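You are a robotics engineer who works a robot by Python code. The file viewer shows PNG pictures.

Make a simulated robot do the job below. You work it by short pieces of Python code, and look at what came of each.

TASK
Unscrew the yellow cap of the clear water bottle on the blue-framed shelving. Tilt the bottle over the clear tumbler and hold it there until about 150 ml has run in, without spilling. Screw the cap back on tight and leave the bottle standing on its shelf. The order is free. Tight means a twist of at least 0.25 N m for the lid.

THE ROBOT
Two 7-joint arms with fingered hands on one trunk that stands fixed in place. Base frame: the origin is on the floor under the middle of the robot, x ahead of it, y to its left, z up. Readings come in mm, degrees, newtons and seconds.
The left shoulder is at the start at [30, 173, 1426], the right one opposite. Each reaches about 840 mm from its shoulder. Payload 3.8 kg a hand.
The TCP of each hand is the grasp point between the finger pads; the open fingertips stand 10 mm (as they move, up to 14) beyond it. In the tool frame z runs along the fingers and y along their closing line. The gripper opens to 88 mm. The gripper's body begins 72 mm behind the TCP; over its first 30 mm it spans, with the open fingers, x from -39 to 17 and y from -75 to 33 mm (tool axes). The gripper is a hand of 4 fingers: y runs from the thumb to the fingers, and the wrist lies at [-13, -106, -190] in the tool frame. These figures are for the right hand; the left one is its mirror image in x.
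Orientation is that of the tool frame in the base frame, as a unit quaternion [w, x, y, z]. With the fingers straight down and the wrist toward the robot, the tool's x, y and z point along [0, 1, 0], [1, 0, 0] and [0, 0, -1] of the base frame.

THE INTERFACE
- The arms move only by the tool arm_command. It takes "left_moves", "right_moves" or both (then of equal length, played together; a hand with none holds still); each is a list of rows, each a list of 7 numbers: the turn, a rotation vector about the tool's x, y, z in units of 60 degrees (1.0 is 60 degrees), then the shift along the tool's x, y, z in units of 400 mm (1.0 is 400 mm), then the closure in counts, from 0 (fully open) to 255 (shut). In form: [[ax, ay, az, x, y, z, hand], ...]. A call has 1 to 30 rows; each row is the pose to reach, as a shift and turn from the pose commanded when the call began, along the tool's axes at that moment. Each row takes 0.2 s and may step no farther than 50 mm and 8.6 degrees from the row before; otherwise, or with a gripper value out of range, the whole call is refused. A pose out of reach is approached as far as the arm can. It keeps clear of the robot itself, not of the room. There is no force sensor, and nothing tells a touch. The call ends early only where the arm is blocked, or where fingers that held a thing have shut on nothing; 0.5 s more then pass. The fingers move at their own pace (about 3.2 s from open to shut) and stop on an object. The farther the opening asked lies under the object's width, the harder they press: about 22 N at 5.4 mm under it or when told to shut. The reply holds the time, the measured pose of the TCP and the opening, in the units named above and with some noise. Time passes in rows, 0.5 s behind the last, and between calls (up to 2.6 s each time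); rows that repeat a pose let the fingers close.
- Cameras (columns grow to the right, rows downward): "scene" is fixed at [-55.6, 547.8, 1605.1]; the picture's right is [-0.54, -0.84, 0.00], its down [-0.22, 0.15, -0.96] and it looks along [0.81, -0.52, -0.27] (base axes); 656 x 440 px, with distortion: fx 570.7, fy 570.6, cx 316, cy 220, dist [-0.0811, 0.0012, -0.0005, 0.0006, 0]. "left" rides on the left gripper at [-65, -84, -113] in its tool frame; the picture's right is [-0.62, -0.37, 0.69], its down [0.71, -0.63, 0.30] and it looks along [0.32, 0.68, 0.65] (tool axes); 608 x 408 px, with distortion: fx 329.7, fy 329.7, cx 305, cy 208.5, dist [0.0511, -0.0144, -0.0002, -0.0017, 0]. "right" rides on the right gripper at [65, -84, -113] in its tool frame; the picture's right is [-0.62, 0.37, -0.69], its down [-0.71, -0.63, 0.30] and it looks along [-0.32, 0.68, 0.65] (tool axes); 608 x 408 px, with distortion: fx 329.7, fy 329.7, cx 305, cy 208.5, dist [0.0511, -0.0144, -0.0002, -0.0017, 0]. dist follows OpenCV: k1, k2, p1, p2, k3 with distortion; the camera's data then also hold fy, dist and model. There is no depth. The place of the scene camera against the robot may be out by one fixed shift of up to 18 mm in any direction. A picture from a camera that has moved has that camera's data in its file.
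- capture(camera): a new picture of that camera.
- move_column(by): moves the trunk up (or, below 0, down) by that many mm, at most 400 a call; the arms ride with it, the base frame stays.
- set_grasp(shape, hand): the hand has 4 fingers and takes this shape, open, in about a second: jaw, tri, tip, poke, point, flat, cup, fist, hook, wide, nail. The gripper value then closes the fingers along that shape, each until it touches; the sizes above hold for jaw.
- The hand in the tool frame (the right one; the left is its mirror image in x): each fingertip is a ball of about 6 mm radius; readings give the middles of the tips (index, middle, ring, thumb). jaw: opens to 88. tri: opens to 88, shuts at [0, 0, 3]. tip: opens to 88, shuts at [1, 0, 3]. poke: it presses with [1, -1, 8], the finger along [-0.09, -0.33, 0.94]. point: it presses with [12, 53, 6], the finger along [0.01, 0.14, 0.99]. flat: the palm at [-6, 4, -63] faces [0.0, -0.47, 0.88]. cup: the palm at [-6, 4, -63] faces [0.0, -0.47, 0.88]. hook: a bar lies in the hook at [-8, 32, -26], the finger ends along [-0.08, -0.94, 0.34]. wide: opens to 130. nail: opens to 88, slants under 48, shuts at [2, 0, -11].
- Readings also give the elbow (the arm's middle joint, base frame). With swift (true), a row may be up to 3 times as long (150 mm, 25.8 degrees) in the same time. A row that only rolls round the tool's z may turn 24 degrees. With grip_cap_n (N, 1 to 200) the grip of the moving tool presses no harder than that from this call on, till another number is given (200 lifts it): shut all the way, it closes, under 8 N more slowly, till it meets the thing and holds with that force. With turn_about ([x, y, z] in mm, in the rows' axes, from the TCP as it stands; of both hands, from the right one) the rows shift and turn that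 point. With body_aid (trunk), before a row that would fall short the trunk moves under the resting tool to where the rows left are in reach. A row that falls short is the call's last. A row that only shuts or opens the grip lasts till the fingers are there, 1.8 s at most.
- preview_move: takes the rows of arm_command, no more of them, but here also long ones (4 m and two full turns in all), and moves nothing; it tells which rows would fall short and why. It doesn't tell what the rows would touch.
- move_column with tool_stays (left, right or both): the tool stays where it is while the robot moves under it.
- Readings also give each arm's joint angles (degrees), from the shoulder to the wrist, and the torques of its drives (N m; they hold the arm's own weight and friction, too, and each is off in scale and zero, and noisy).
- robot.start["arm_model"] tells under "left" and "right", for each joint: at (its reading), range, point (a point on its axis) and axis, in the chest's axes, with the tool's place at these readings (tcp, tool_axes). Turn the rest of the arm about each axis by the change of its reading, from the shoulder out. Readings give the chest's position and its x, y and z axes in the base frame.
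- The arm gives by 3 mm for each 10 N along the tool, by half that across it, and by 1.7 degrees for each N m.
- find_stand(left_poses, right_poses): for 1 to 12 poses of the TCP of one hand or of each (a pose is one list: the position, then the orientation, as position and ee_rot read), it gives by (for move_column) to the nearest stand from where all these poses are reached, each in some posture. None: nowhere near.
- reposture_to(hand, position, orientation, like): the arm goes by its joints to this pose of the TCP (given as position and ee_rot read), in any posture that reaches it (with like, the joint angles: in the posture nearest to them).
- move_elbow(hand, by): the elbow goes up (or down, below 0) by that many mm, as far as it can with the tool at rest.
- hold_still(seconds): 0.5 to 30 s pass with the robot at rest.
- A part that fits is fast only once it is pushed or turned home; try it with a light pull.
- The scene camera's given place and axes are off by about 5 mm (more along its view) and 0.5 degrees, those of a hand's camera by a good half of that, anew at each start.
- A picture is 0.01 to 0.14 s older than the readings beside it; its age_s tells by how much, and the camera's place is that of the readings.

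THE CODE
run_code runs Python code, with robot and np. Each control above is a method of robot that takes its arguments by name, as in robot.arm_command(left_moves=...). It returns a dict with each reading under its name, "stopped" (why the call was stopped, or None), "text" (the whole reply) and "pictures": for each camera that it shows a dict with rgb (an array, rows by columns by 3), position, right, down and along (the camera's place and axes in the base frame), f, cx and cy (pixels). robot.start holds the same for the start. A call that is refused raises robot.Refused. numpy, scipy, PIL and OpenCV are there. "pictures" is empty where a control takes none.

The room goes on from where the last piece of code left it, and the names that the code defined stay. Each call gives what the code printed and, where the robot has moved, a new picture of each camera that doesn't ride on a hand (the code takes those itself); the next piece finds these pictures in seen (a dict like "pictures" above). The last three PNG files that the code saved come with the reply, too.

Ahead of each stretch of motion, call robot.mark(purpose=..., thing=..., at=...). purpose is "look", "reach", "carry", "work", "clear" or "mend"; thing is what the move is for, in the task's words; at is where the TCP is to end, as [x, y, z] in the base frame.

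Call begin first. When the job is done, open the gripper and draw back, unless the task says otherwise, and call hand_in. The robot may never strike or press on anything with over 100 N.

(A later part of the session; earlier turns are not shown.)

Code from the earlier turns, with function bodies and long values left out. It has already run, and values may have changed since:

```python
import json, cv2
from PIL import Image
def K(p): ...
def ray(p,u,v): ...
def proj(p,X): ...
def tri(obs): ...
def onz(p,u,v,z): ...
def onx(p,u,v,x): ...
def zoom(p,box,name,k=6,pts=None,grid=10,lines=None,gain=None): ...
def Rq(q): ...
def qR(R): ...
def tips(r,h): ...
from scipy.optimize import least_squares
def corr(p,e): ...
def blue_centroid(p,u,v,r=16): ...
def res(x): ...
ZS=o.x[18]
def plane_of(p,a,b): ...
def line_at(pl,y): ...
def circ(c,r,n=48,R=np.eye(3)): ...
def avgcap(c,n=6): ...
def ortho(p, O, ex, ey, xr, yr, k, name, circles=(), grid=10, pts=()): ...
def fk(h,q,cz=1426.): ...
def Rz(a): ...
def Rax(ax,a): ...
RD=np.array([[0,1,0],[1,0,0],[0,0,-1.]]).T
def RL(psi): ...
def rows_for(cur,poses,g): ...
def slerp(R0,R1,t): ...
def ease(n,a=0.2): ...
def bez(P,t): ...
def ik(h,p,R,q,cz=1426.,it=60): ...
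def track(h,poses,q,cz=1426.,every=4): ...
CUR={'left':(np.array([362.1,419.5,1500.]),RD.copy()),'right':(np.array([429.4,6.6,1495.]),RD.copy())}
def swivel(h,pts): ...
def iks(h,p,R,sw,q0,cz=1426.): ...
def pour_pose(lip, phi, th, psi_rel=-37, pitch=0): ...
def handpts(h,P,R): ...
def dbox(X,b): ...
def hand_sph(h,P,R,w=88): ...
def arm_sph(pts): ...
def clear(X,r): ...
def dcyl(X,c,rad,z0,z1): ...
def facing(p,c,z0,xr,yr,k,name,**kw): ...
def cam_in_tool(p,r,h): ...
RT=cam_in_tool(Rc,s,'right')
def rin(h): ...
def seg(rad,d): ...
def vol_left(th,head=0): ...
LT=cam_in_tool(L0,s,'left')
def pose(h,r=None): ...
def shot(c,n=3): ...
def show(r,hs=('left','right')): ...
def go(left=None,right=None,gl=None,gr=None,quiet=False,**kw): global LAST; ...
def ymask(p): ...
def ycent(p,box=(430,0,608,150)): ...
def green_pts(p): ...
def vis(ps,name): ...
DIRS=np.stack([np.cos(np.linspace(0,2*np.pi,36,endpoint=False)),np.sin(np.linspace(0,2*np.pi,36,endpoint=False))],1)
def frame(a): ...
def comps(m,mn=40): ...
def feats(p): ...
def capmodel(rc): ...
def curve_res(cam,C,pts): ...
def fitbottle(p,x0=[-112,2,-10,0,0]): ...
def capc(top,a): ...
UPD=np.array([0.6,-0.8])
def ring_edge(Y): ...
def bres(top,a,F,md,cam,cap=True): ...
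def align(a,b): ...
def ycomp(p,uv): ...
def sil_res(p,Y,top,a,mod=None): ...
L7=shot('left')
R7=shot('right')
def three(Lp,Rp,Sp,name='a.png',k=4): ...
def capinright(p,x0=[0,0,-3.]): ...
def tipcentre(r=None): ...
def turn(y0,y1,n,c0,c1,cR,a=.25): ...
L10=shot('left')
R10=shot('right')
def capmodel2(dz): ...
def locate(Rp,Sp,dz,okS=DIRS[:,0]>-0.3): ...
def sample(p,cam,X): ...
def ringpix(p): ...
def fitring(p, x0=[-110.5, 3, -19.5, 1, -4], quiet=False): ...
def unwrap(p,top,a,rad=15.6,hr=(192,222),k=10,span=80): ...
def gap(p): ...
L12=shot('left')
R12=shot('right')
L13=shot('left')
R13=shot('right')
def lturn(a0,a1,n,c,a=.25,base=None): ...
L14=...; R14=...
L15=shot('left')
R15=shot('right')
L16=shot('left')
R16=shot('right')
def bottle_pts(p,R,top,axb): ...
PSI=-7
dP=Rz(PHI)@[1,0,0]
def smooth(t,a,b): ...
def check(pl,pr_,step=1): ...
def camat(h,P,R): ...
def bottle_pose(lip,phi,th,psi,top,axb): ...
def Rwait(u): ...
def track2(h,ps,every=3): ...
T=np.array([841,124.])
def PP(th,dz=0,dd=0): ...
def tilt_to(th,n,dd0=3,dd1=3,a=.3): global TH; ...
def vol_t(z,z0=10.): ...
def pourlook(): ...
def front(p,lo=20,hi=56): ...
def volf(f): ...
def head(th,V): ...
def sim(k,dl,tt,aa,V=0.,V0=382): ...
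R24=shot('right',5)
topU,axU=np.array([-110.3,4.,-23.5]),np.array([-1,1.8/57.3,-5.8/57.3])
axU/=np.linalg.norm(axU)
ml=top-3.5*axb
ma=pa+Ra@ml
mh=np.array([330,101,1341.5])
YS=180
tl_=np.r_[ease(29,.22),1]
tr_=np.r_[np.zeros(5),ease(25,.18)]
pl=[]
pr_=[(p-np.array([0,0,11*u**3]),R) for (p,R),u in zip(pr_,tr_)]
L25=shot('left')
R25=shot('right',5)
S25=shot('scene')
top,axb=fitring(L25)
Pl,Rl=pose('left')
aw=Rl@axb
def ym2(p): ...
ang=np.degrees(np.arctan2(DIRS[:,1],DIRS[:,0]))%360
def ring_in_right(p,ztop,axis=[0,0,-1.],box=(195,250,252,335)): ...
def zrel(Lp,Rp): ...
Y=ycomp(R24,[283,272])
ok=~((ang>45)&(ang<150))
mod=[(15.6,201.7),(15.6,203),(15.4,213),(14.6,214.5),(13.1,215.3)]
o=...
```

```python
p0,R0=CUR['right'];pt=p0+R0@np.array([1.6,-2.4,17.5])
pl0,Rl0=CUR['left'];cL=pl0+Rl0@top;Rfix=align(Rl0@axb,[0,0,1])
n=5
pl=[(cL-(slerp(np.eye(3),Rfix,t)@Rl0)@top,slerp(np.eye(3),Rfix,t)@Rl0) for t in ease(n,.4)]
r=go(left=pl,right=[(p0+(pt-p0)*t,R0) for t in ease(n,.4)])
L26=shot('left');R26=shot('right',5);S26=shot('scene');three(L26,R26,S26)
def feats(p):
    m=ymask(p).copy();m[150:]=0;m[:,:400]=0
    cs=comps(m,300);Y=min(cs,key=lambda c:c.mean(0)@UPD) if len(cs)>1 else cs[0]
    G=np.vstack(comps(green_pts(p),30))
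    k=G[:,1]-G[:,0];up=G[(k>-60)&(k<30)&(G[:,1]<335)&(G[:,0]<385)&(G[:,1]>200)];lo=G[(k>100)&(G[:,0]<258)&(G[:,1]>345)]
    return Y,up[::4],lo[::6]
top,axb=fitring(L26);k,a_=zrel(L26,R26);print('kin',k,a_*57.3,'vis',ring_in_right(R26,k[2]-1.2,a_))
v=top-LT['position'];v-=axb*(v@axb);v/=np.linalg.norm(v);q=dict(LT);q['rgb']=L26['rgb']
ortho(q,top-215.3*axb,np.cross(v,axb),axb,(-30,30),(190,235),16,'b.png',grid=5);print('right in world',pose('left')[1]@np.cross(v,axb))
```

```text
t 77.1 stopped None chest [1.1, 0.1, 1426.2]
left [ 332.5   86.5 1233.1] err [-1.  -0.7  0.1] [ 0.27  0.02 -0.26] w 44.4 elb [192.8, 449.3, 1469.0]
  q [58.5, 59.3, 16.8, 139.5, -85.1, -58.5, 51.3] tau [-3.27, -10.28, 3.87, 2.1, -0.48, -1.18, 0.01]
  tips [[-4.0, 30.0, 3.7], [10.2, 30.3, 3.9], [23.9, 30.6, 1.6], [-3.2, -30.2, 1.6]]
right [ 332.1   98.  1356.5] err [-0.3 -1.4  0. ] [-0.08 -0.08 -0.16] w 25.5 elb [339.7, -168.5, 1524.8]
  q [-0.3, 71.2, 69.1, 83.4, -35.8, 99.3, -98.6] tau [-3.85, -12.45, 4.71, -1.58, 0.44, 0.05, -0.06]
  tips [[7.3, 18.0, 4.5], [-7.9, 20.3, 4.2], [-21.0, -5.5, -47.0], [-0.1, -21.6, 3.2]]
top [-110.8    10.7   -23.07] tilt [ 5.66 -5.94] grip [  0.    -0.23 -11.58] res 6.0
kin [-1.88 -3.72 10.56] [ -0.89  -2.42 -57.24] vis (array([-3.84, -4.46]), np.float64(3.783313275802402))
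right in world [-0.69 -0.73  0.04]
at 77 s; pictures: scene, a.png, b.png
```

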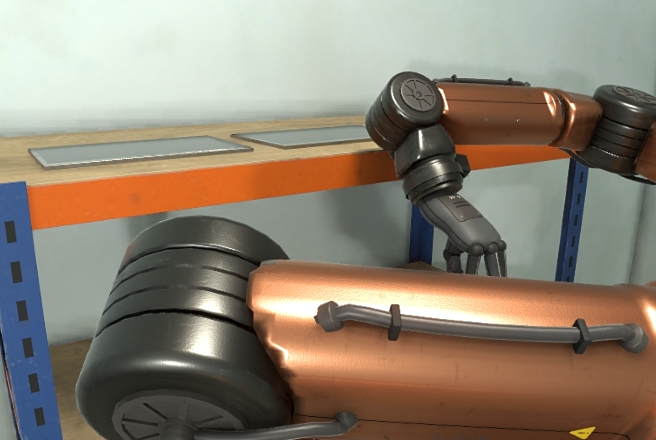

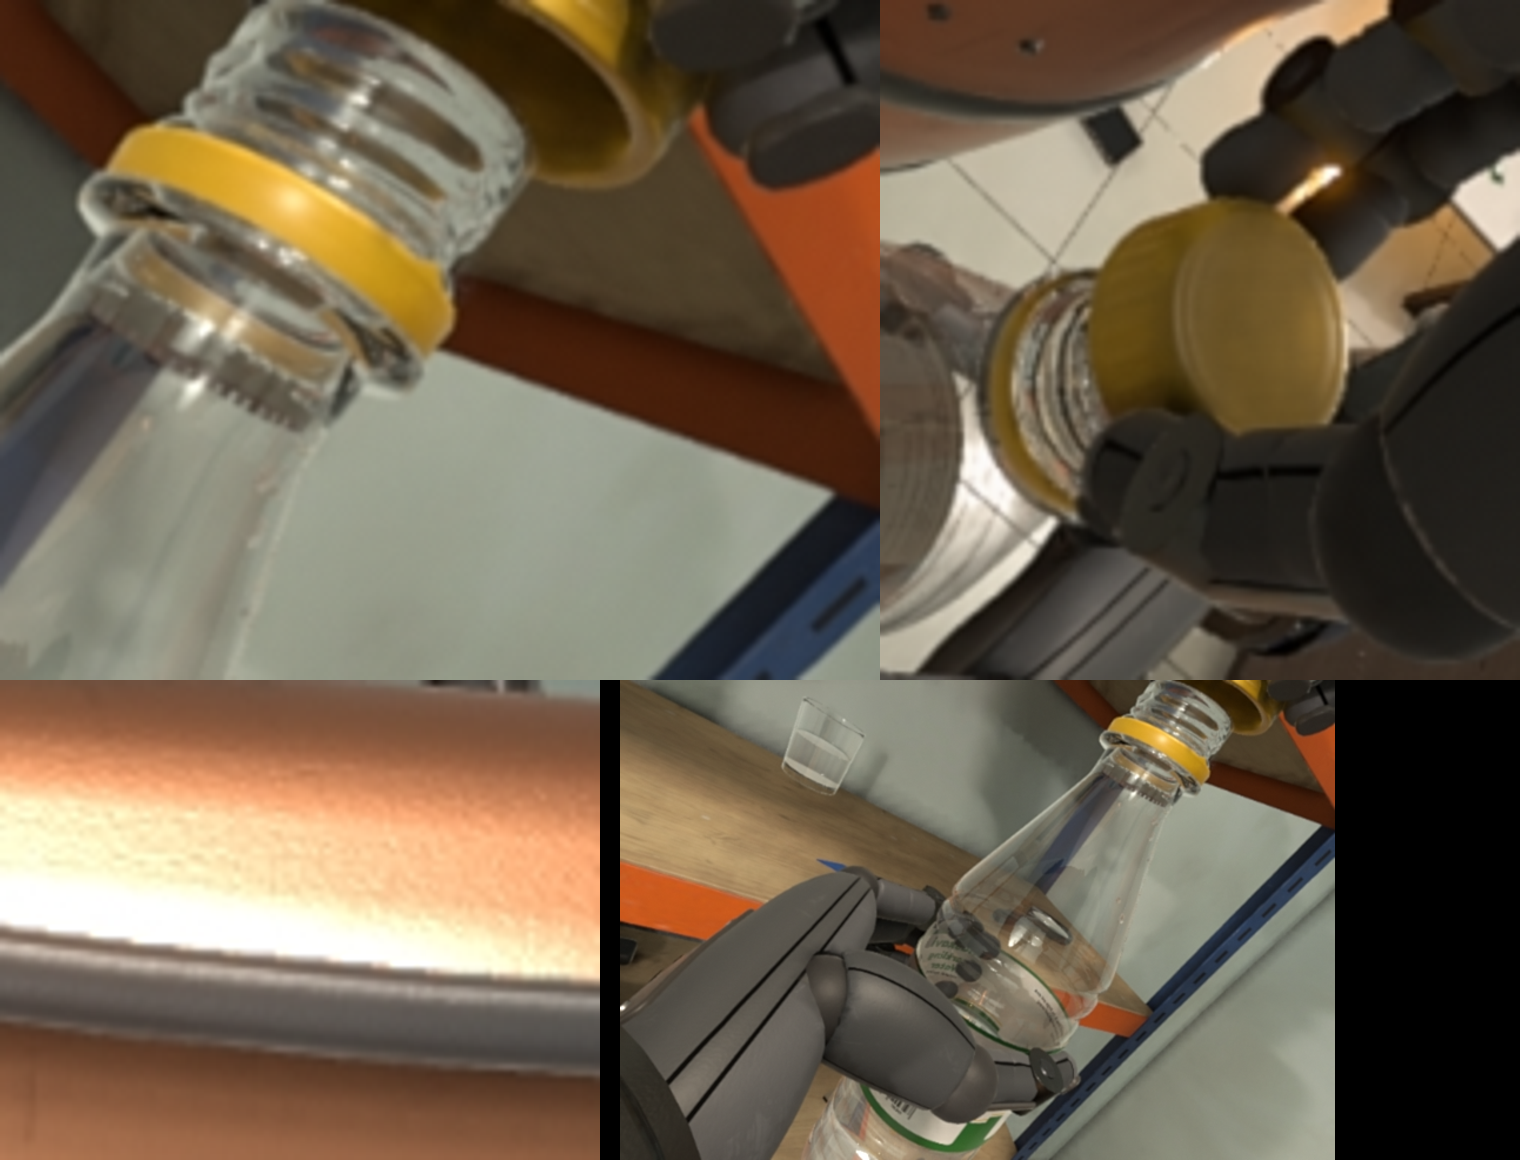

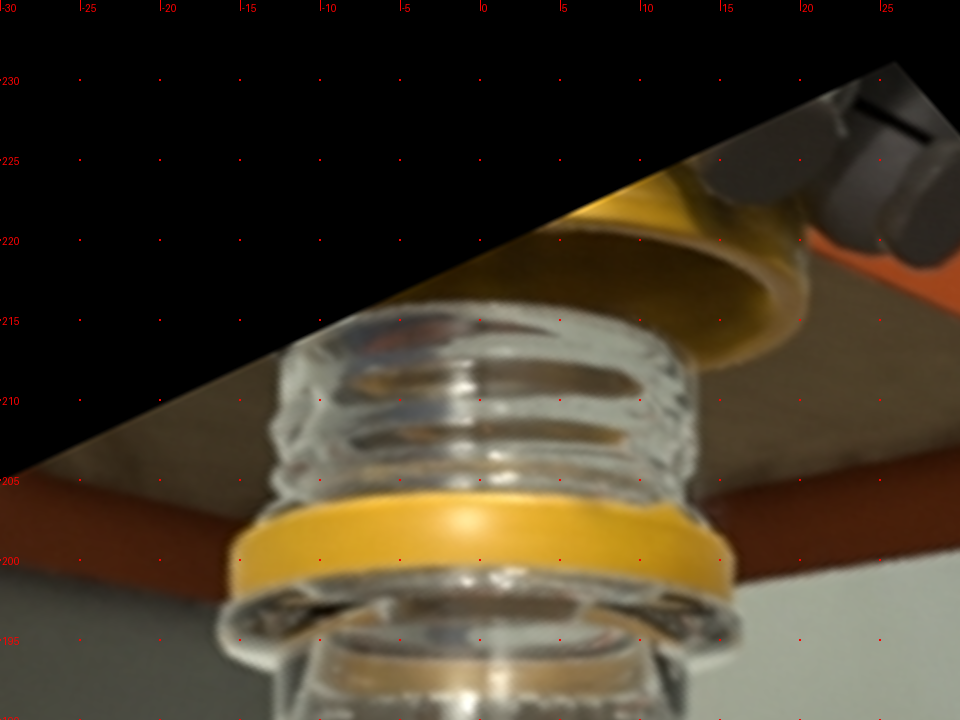

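```python
L27=shot('left');R27=shot('right',5);top,axb=fitring(L27)
W=Image.new('RGB',(1500,1200))
for i,p in enumerate((L16,L25,L26,L27)): W.paste(Image.fromarray(p['rgb']).crop((130,168,430,408)).resize((750,600),Image.BICUBIC),(750*(i%2),600*(i//2)))
W.save('a.png')
```

```text
top [-110.83   10.49  -23.14] tilt [ 5.3  -5.77] grip [  0.     0.24 -11.98] res 5.9
at 77 s; pictures: a.png
```

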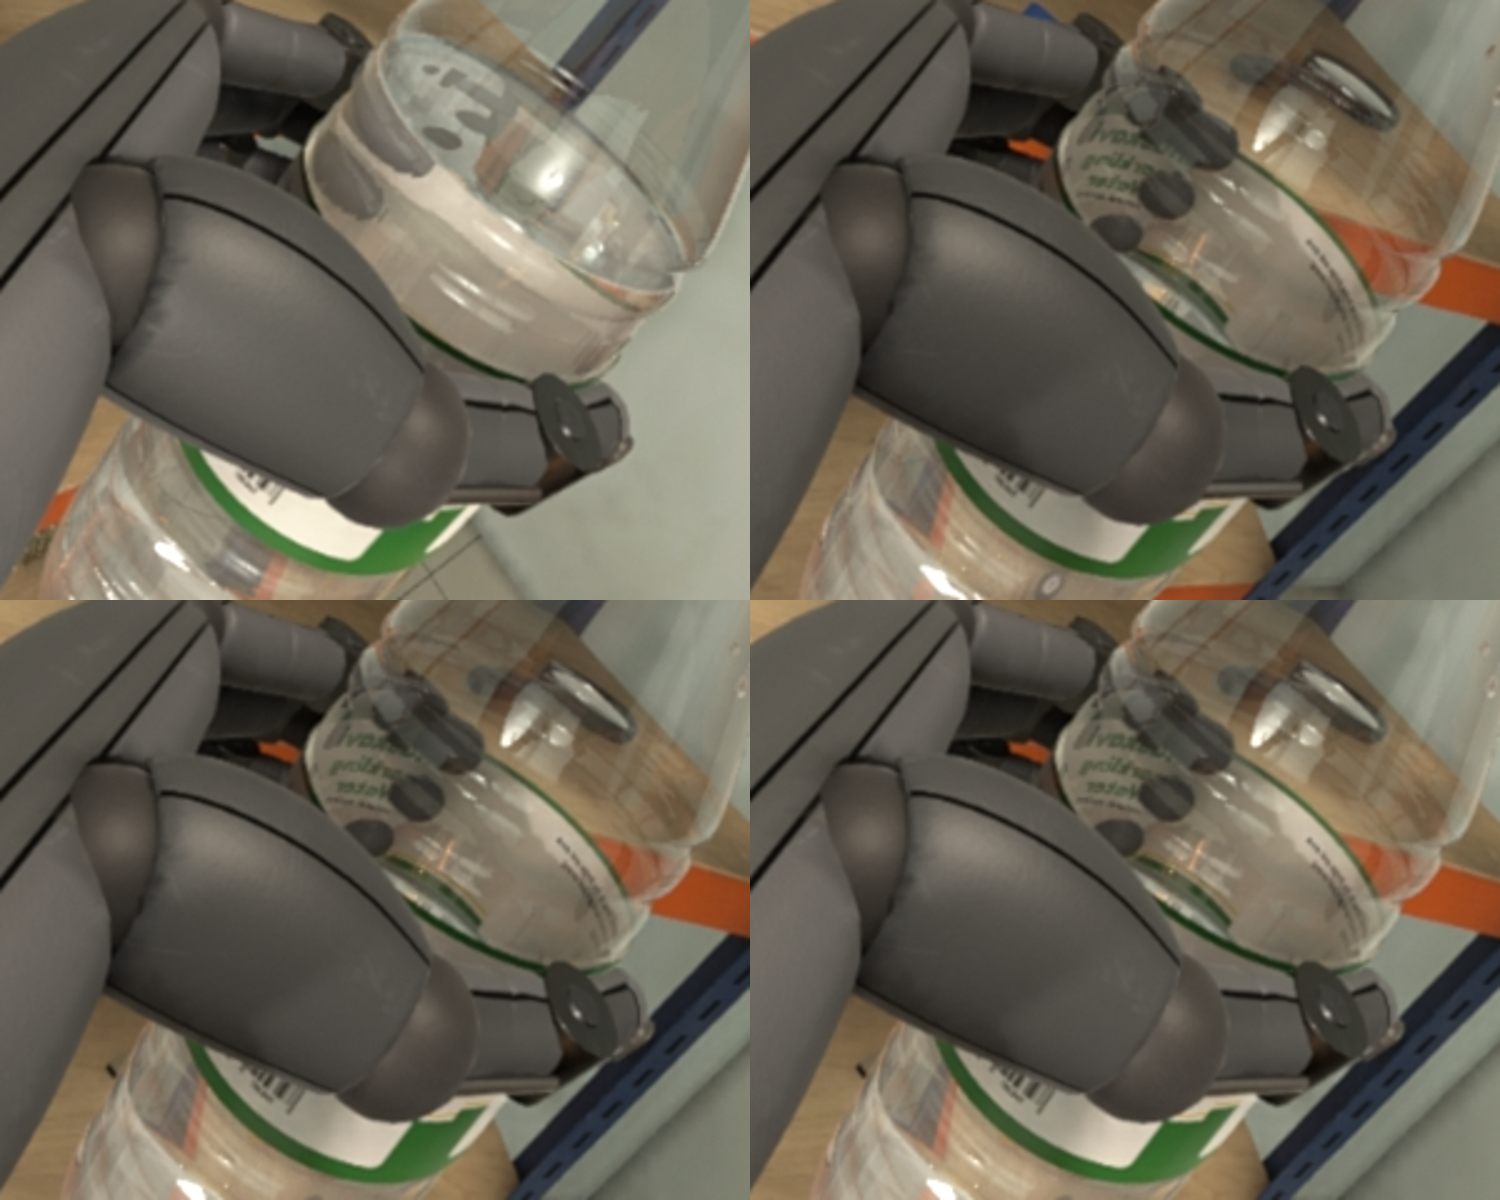

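```python
def alignlook(name='b.png'):
    Lp=shot('left');Rp=shot('right',4);Sp=shot('scene',1);three(Lp,Rp,Sp)
    t_,a_=fitring(Lp);k,ar=zrel(Lp,Rp)
    try: print('kin',k,ar*57.3,'vis',ring_in_right(Rp,k[2]-1.2,ar))
    except Exception as e: print('kin',k,ar*57.3)
    v=t_-LT['position'];v-=a_*(v@a_);v/=np.linalg.norm(v);q=dict(LT);q['rgb']=Lp['rgb']
    ortho(q,t_-215.3*a_,np.cross(v,a_),a_,(-30,30),(190,230),14,name,grid=5);print('right in world',pose('left')[1]@np.cross(v,a_),'axis',pose('left')[1]@a_*57.3)
    return Lp,Rp,t_,a_
CB=np.array([-2.3,-0.5,11.9])
aw=pose('left')[1]@axb;print(aw*57.3)
p0,R0=CUR['right'];cb=p0+R0@CB;RA=align([0,0,1],aw)
ps=[(cb+np.array([4.3,1.9,0])*t-(slerp(np.eye(3),RA,t)@R0)@CB,slerp(np.eye(3),RA,t)@R0) for t in ease(3,.4)]
r=go(right=ps)
L28,R28,top,axb=alignlook()
```

```text
[ 2.01  0.76 57.26]
t 78.0 stopped None chest [1.2, 0.2, 1426.2]
left [ 332.6   86.6 1233.2] err [-0.9 -0.6  0.2] [ 0.44  0.08 -0.19] w 44.4 elb [192.8, 449.3, 1469.0]
  q [58.5, 59.3, 16.8, 139.6, -85.1, -58.5, 51.3] tau [-3.11, -10.78, 3.64, 2.08, -0.57, -1.22, 0.07]
  tips [[-5.2, 29.7, 2.7], [10.2, 30.3, 3.9], [23.9, 30.6, 1.6], [-2.4, -31.1, 1.5]]
right [ 337.7   99.4 1356. ] err [ 0.6 -2.1 -0.5] [0.04 0.02 0.16] w 25.5 elb [339.8, -164.0, 1520.5]
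  q [-1.4, 72.5, 68.5, 79.8, -35.0, 101.7, -99.7] tau [-4.02, -12.73, 4.92, -1.66, 0.62, 0.16, -0.08]
  tips [[7.3, 18.0, 4.5], [-7.9, 20.3, 4.2], [-21.0, -5.5, -47.0], [-0.1, -21.6, 3.2]]
top [-110.93    8.26  -21.84] tilt [ 4.25 -5.27] grip [  0.     0.03 -11.64] res 6.7
kin [ 1.07  3.63 10.19] [  0.71   0.95 -57.29] vis (array([-0.77,  2.39]), np.float64(3.2220172458042837))
right in world [-0.69 -0.72  0.01] axis [ 1.08  0.02 57.29]
at 78 s; pictures: scene, a.png, b.png
```

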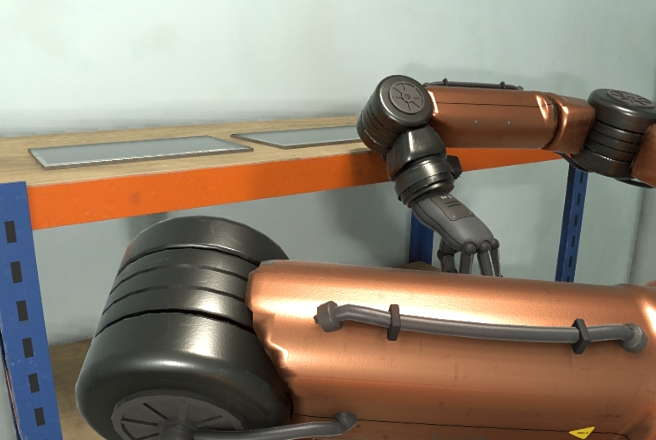

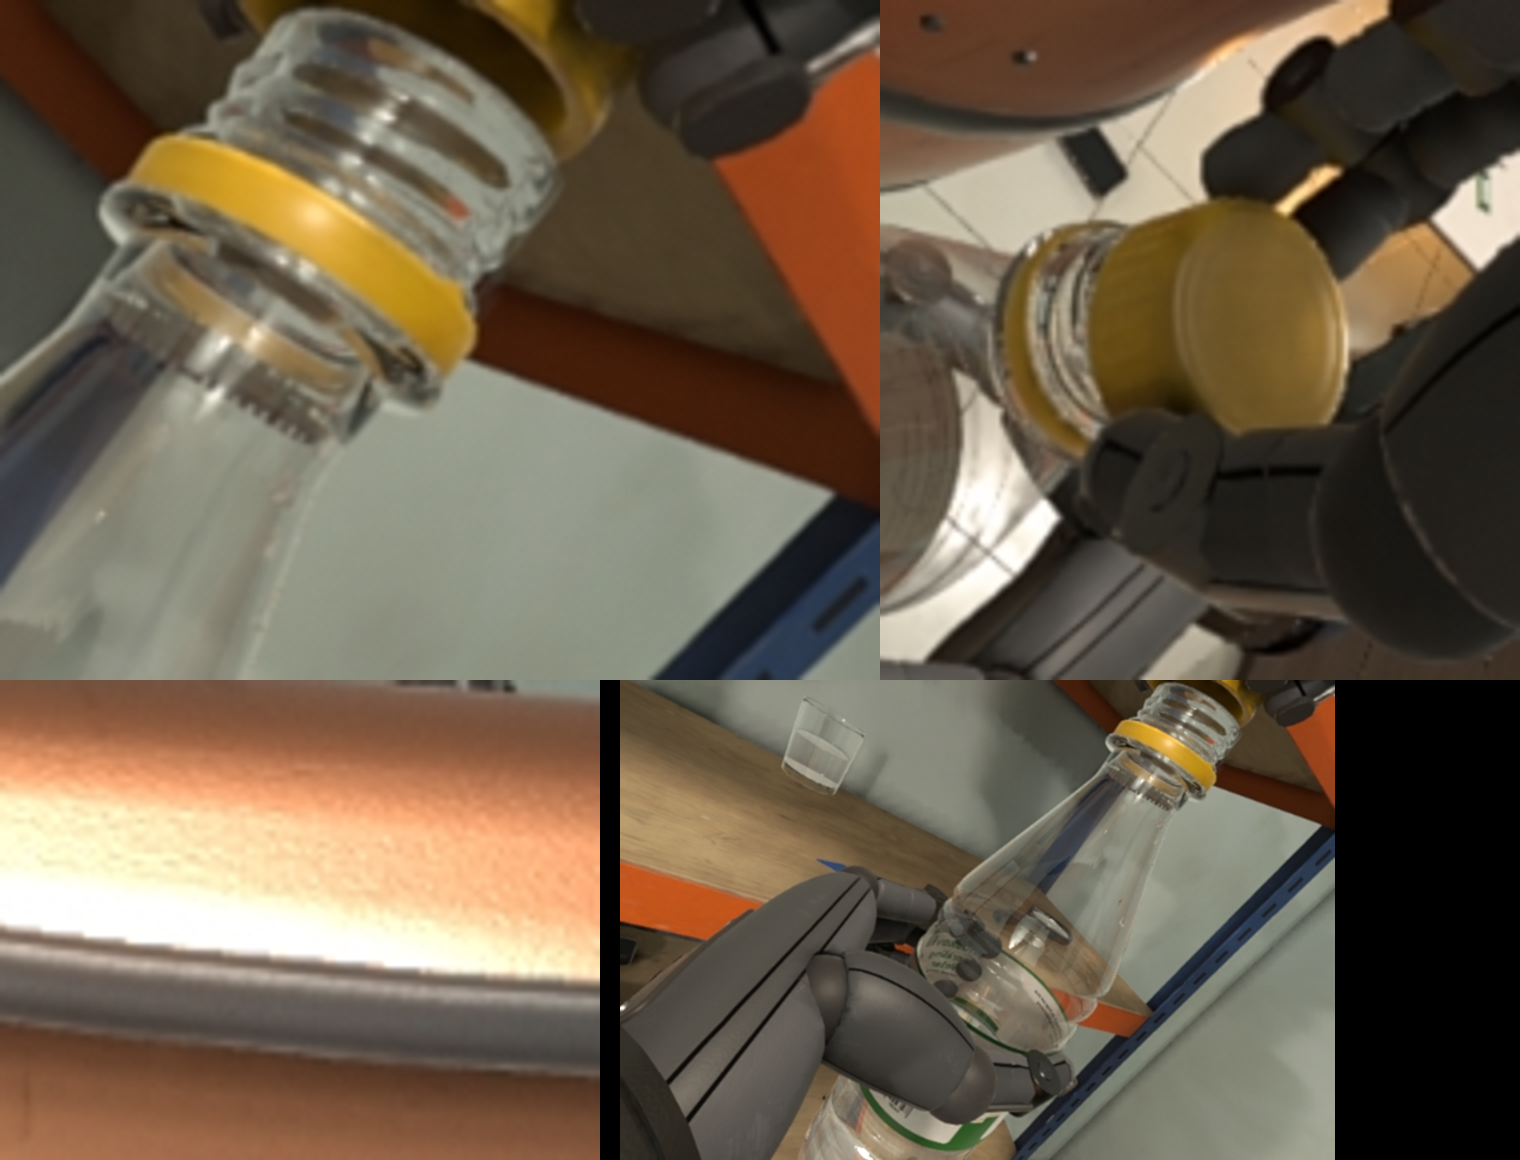

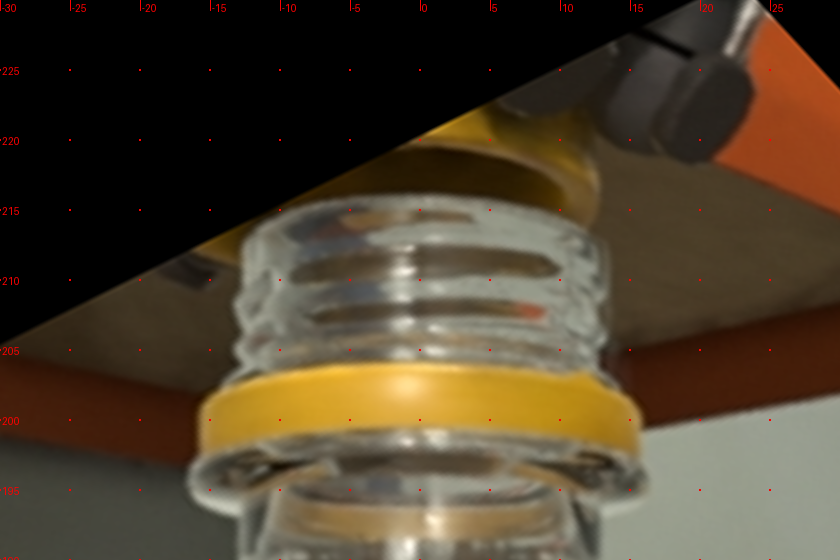

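```python
for i in range(3):
    LAST=robot.hold_still(seconds=0.5);Lp=shot('left',1);print(LAST['clock'],LAST['left_width'],LAST['left_fingertips']);t_,a_=fitring(Lp)
    if i>0 and np.linalg.norm(t_-tprev)<0.4: break
    tprev=t_
L29,R29,top,axb=alignlook()
```

```text
78.5 44.4 [[-5.2, 29.7, 2.7], [10.2, 30.3, 3.9], [23.9, 30.6, 1.6], [-2.4, -31.1, 1.5]]
top [-110.97    8.33  -21.6 ] tilt [ 4.46 -5.3 ] grip [  0.    -0.31 -11.33] res 6.9
79.0 44.4 [[-5.2, 29.7, 2.7], [10.2, 30.3, 3.9], [23.9, 30.6, 1.6], [-2.4, -31.1, 1.5]]
top [-110.96    8.12  -21.74] tilt [ 4.1  -5.12] grip [  0.     0.17 -11.83] res 7.0
top [-110.93    8.28  -21.91] tilt [ 4.36 -5.37] grip [  0.    -0.16 -11.51] res 6.9
kin [ 1.1   3.41 10.17] [  0.6    0.85 -57.29] vis (array([-0.83,  2.45]), np.float64(3.1920721864834602))
right in world [-0.69 -0.72  0.02] axis [ 1.18  0.13 57.29]
at 79 s; pictures: scene, a.png, b.png
```

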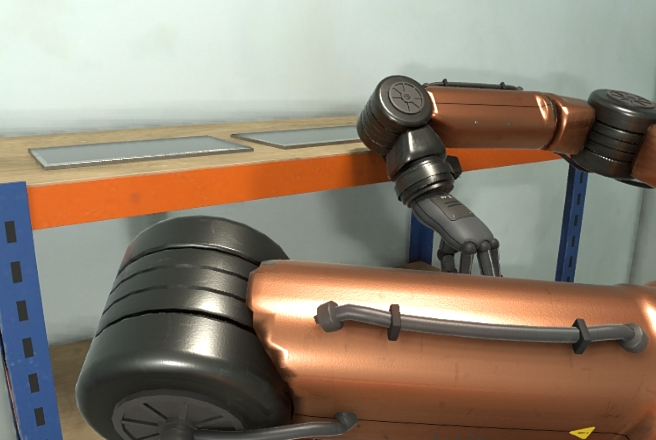

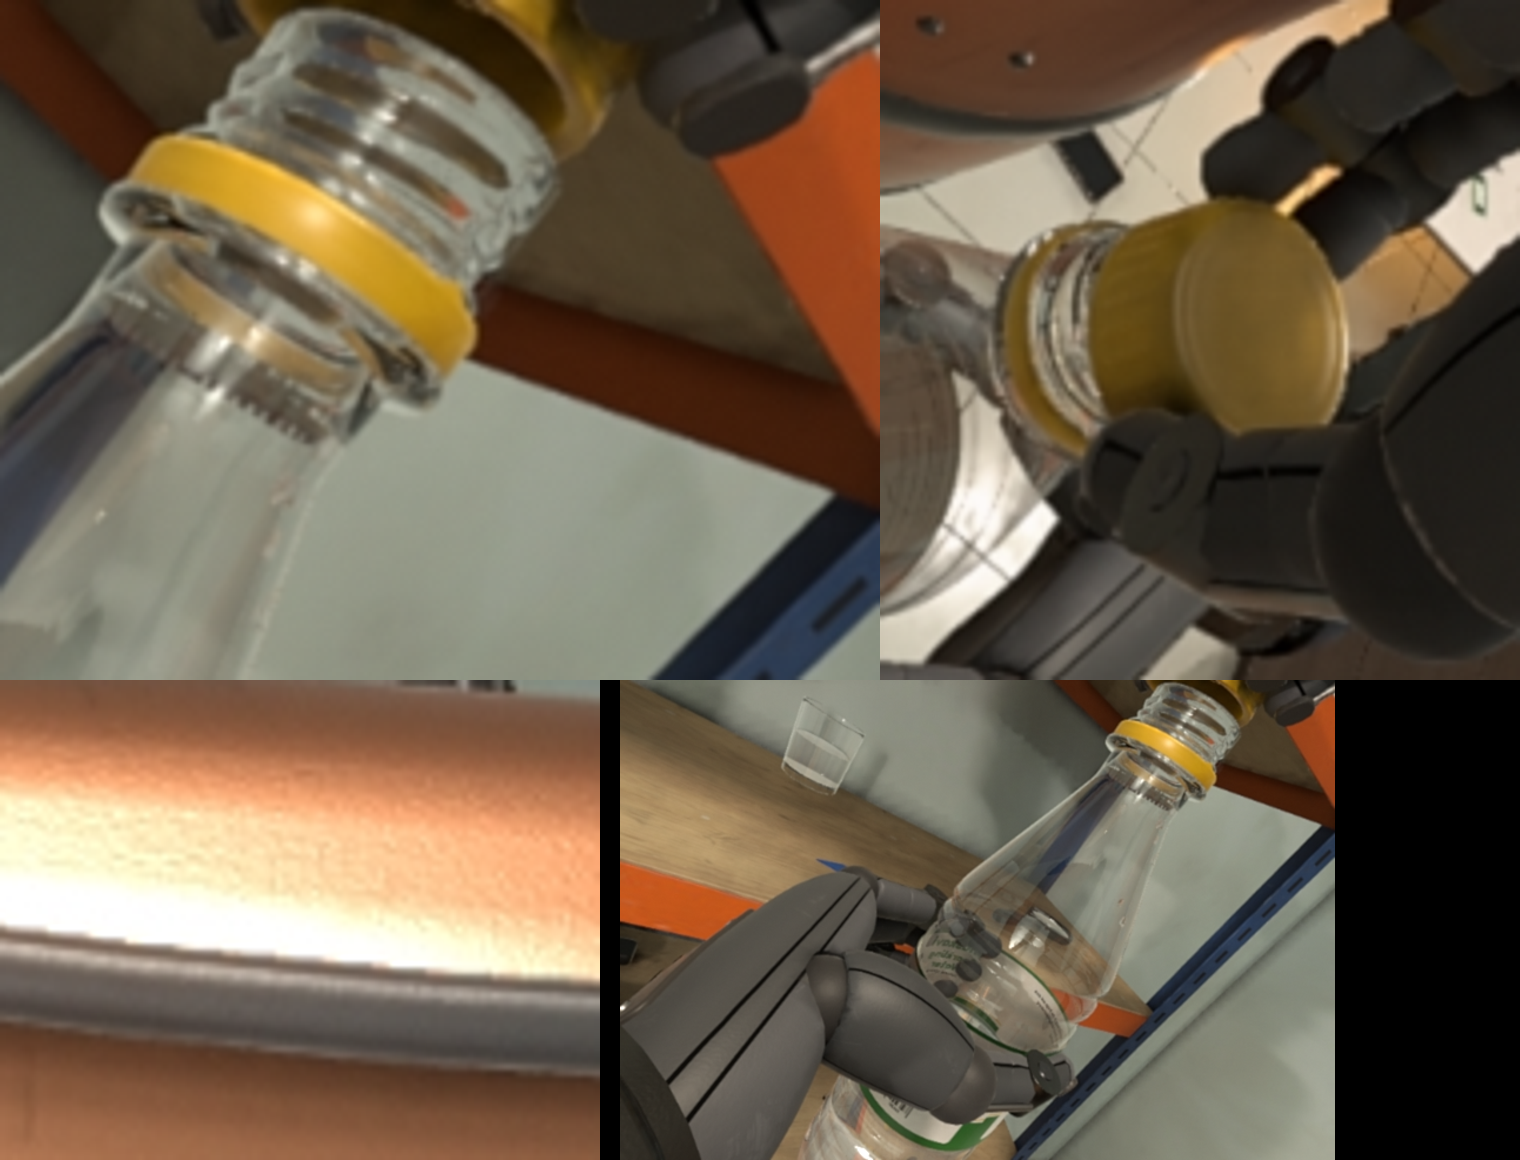

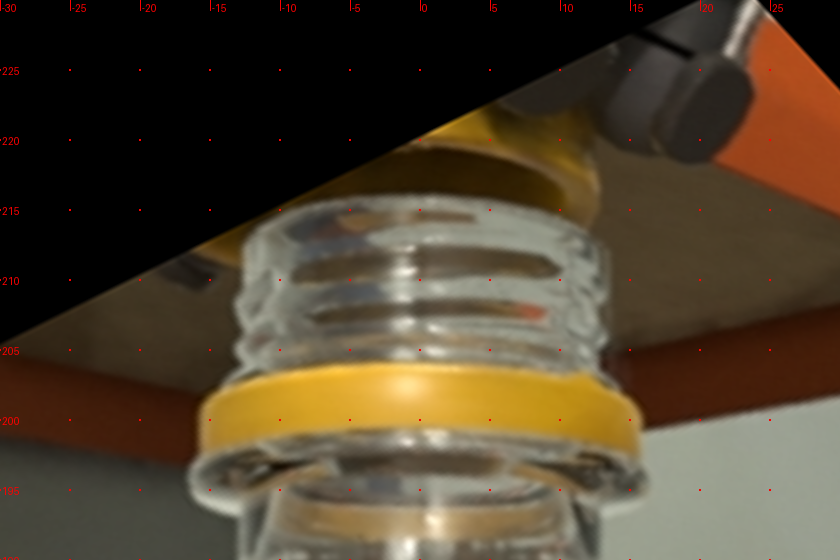

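```python
p0,R0=CUR['right'];cb=p0+R0@CB;RA=align([0,0,1],[1.0/57.3,0.15/57.3,1]);R1=RA@Rz(YS)@RD
cb1=cb+np.array([-2.6,-1.3,-2.0])
r=go(right=[(cb+(cb1-cb)*t-slerp(R0,R1,t)@CB,slerp(R0,R1,t)) for t in ease(2,.4)],quiet=True)
L30,R30,top,axb=alignlook('c.png');k,ar=zrel(L30,R30);off=ring_in_right(R30,k[2]-1.2,ar)[0]-CB[:2];print('off',off)
if np.linalg.norm(off)<1.3:
    robot.mark(purpose='work',thing='yellow cap',at=[float(v) for v in cb1+[0,0,2.5]])
    cb2=cb1+R1@np.r_[off*.7,0]
    r=go(right=[(cb2+R1@[0,0,d]-R1@CB,R1) for d in (0.7,3,6,8.3,9.5)])
    L31,R31,top,axb=alignlook();print(tipcentre());gap(L31)
```

```text
top [-110.92    8.24  -22.03] tilt [ 4.29 -5.44] grip [  0.    -0.06 -11.51] res 6.8
kin [ 0.11 -0.14  8.63] [ -0.11  -0.05 -57.3 ] vis (array([-1.2 , -0.17]), np.float64(3.5227074793748896))
right in world [-0.69 -0.72  0.02] axis [ 1.1   0.19 57.29]
off [1.1  0.33]
t 80.9 stopped None chest [1.2, -0.0, 1426.2]
left [ 332.6   86.5 1232.9] err [-0.9 -0.7 -0.1] [ 0.44  0.08 -0.19] w 44.3 elb [192.8, 449.3, 1469.0]
  q [58.5, 59.3, 16.8, 139.5, -85.1, -58.4, 51.3] tau [-3.26, -10.17, 3.83, 2.04, -0.69, -1.36, 0.08]
  tips [[-5.2, 29.7, 2.7], [10.2, 30.3, 3.9], [23.9, 30.6, 1.6], [-2.4, -31.1, 1.5]]
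right [ 332.9   97.9 1346.4] err [-1.  -1.3  1.4] [0.07 0.05 0.16] w 25.5 elb [340.8, -167.3, 1519.0]
  q [-0.2, 72.4, 68.2, 82.8, -36.0, 99.2, -99.7] tau [-4.01, -12.42, 4.63, -1.68, 0.33, 0.09, -0.06]
  tips [[7.3, 18.0, 4.5], [-7.9, 20.3, 4.2], [-21.0, -5.5, -47.0], [-0.1, -21.6, 3.2]]
top [-110.78    8.03  -22.25] tilt [ 4.17 -5.53] grip [  0.    -0.04 -11.55] res 7.2
kin [-0.59 -0.57  0.85] [ -0.19   0.07 -57.3 ] vis (array([-2.63, -0.34]), np.float64(9.57719153736166))
right in world [-0.69 -0.72  0.02] axis [ 0.98  0.28 57.29]
(array([-3.28, -0.52]), np.float64(21.32264916877343))
top [-110.78    8.03  -22.25] tilt [ 4.17 -5.53] grip [  0.    -0.04 -11.55] res 7.2
[array([196. , 200.2, 204.7, 211.7]), array([196. , 200.2, 204.8, 214. ]), array([196. , 200.1, 204.8, 216.6]), array([196. , 200.1, 204.9, 208.2])]
at 81 s; pictures: scene, c.png, a.png, b.png
```

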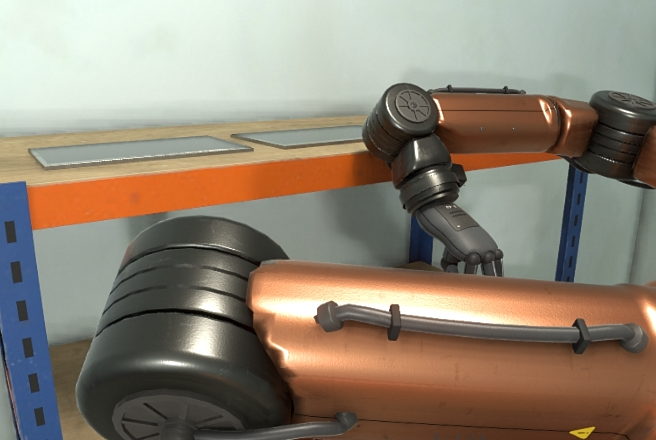

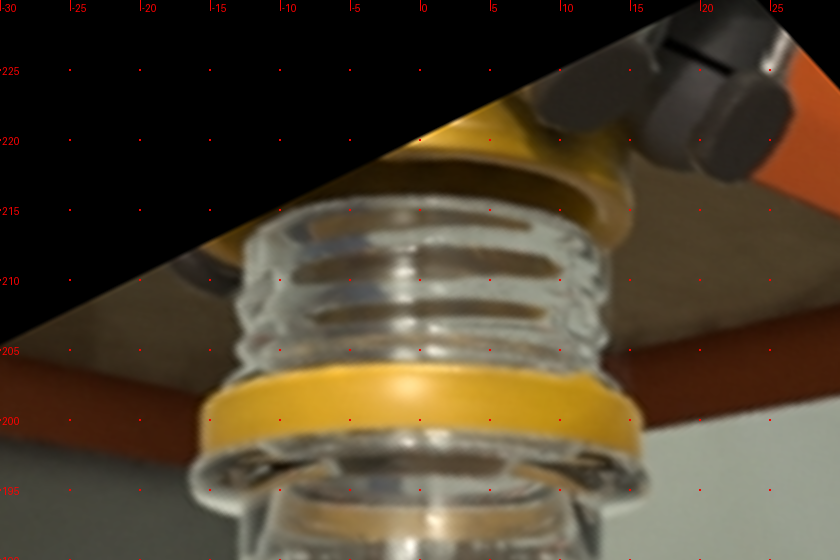

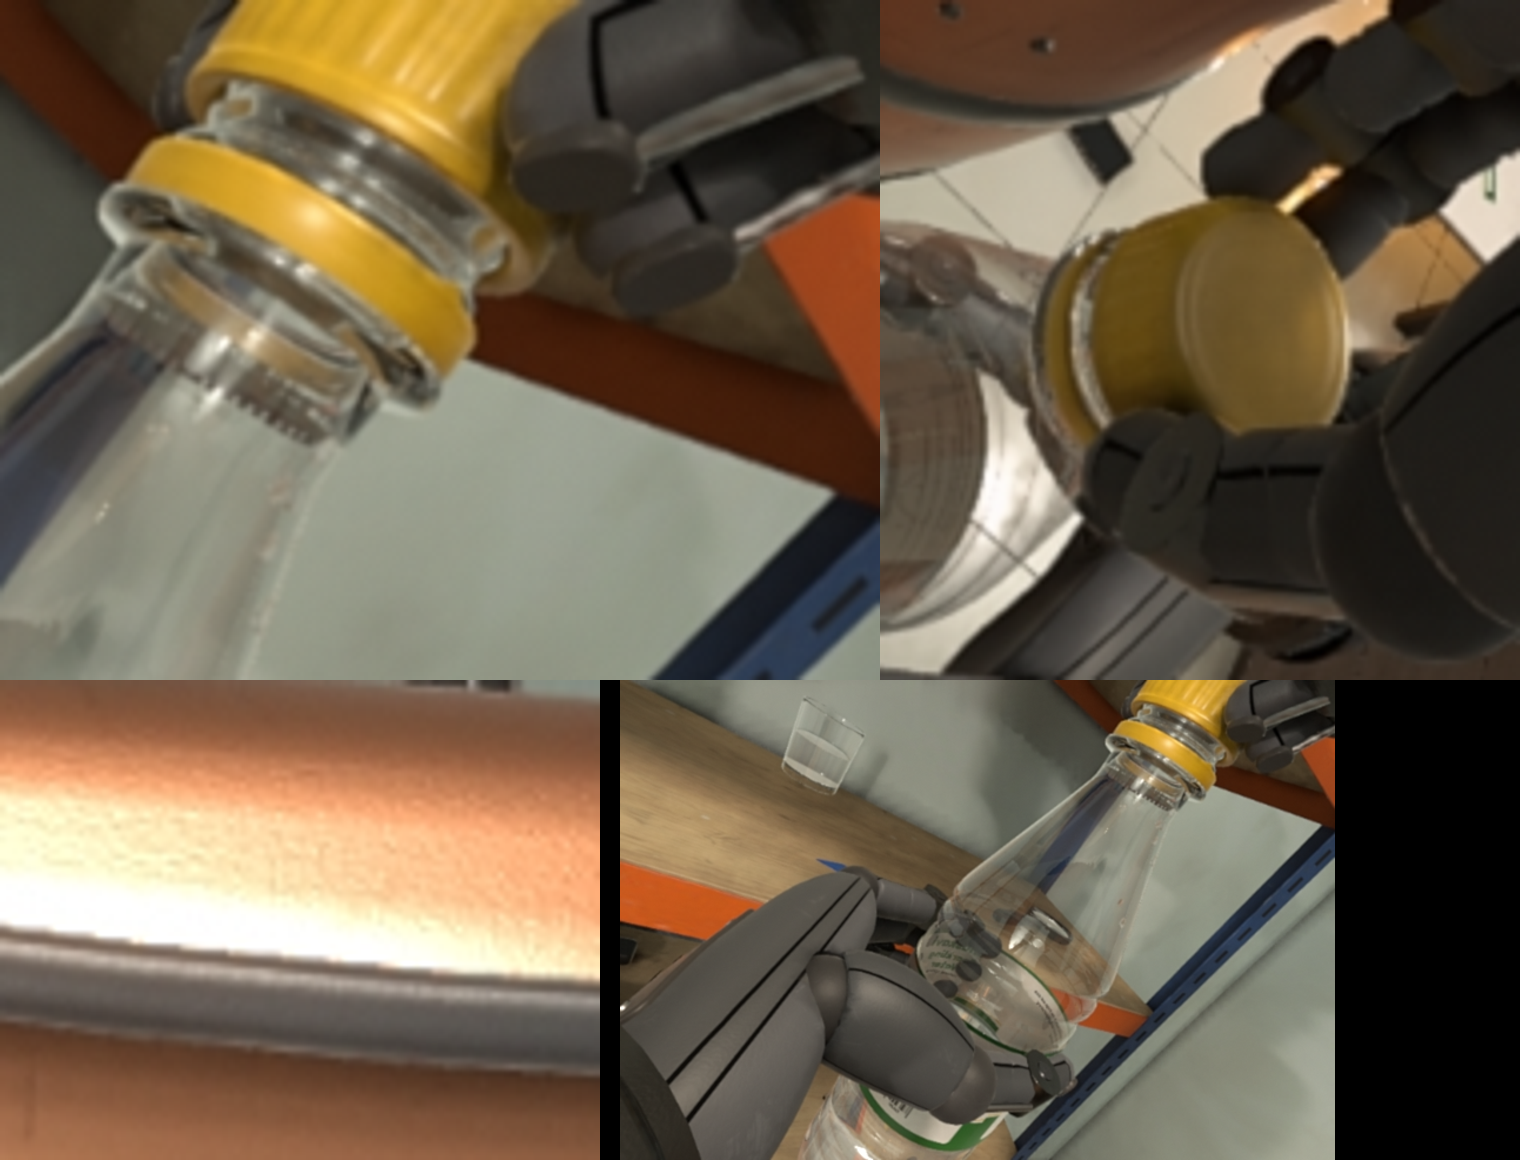

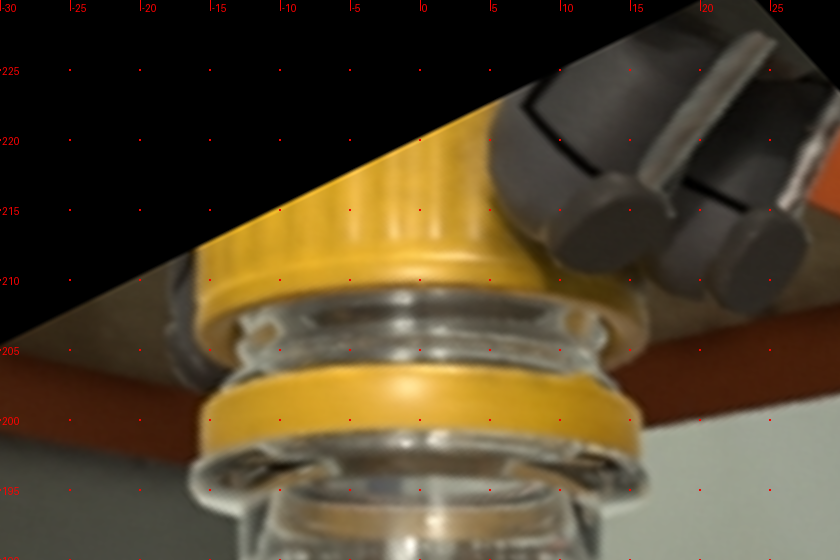

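```python
def turn(y0,y1,n,c0,c1,cR,a=.25):
    return [(c0+(c1-c0)*t-(RA@Rz(y0+(y1-y0)*t)@RD)@cR,RA@Rz(y0+(y1-y0)*t)@RD) for t in ease(n,a)]
cR=np.array([-2.3,-0.5,0]);p0,R0=CUR['right'];AX=p0+R0@cR
r=go(right=turn(180,40,20,AX,AX+[-.5,-.5,-1.6],cR,a=.15));YAW=40;print(tipcentre())
L32,R32,top,axb=alignlook();gap(L32)
```

```text
t 85.4 stopped None chest [1.2, -0.2, 1426.1]
left [ 332.6   86.5 1233.5] err [-0.9 -0.7  0.5] [-0.14  0.28 -0.08] w 44.3 elb [193.1, 448.4, 1469.2]
  q [58.6, 59.5, 16.9, 139.6, -85.2, -58.7, 51.4] tau [-3.0, -10.93, 3.45, 2.33, -0.58, -1.05, -0.03]
  tips [[-5.2, 29.7, 2.7], [10.2, 30.3, 3.9], [23.9, 30.6, 1.6], [-2.4, -31.1, 1.5]]
right [ 332.4  100.5 1342.7] err [-0.4 -2.6 -0.7] [ 0.08 -0.33  0.2 ] w 26.1 elb [120.6, -147.3, 1736.8]
  q [-58.5, 23.3, -16.7, 130.7, -64.7, 8.9, 62.4] tau [-1.88, -7.11, 0.39, -3.61, -0.24, -0.13, 0.02]
  tips [[7.3, 18.0, 4.5], [-7.3, 20.3, 2.7], [-21.0, -5.5, -47.0], [-0.6, -22.3, 2.8]]
(array([-3.15, -0.87]), np.float64(21.576857917957103))
top [-110.77    7.78  -21.92] tilt [ 3.86 -5.19] grip [  0.     0.31 -11.88] res 7.0
kin [-1.68  0.11 -3.27] [  0.18   0.46 -57.3 ] vis (array([  0.49, -13.61]), np.float64(12.05297166943841))
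right in world [-0.69 -0.72  0.02] axis [ 0.9   0.5  57.29]
top [-110.77    7.78  -21.92] tilt [ 3.86 -5.19] grip [  0.     0.31 -11.88] res 7.0
[array([196. , 200.3, 203.9, 212. ]), array([195.9, 200.2, 203.9, 214.3]), array([196. , 200.2, 203.8, 217.4]), array([196. , 200.3, 204. , 221.3])]
at 85 s; pictures: scene, a.png, b.png
```

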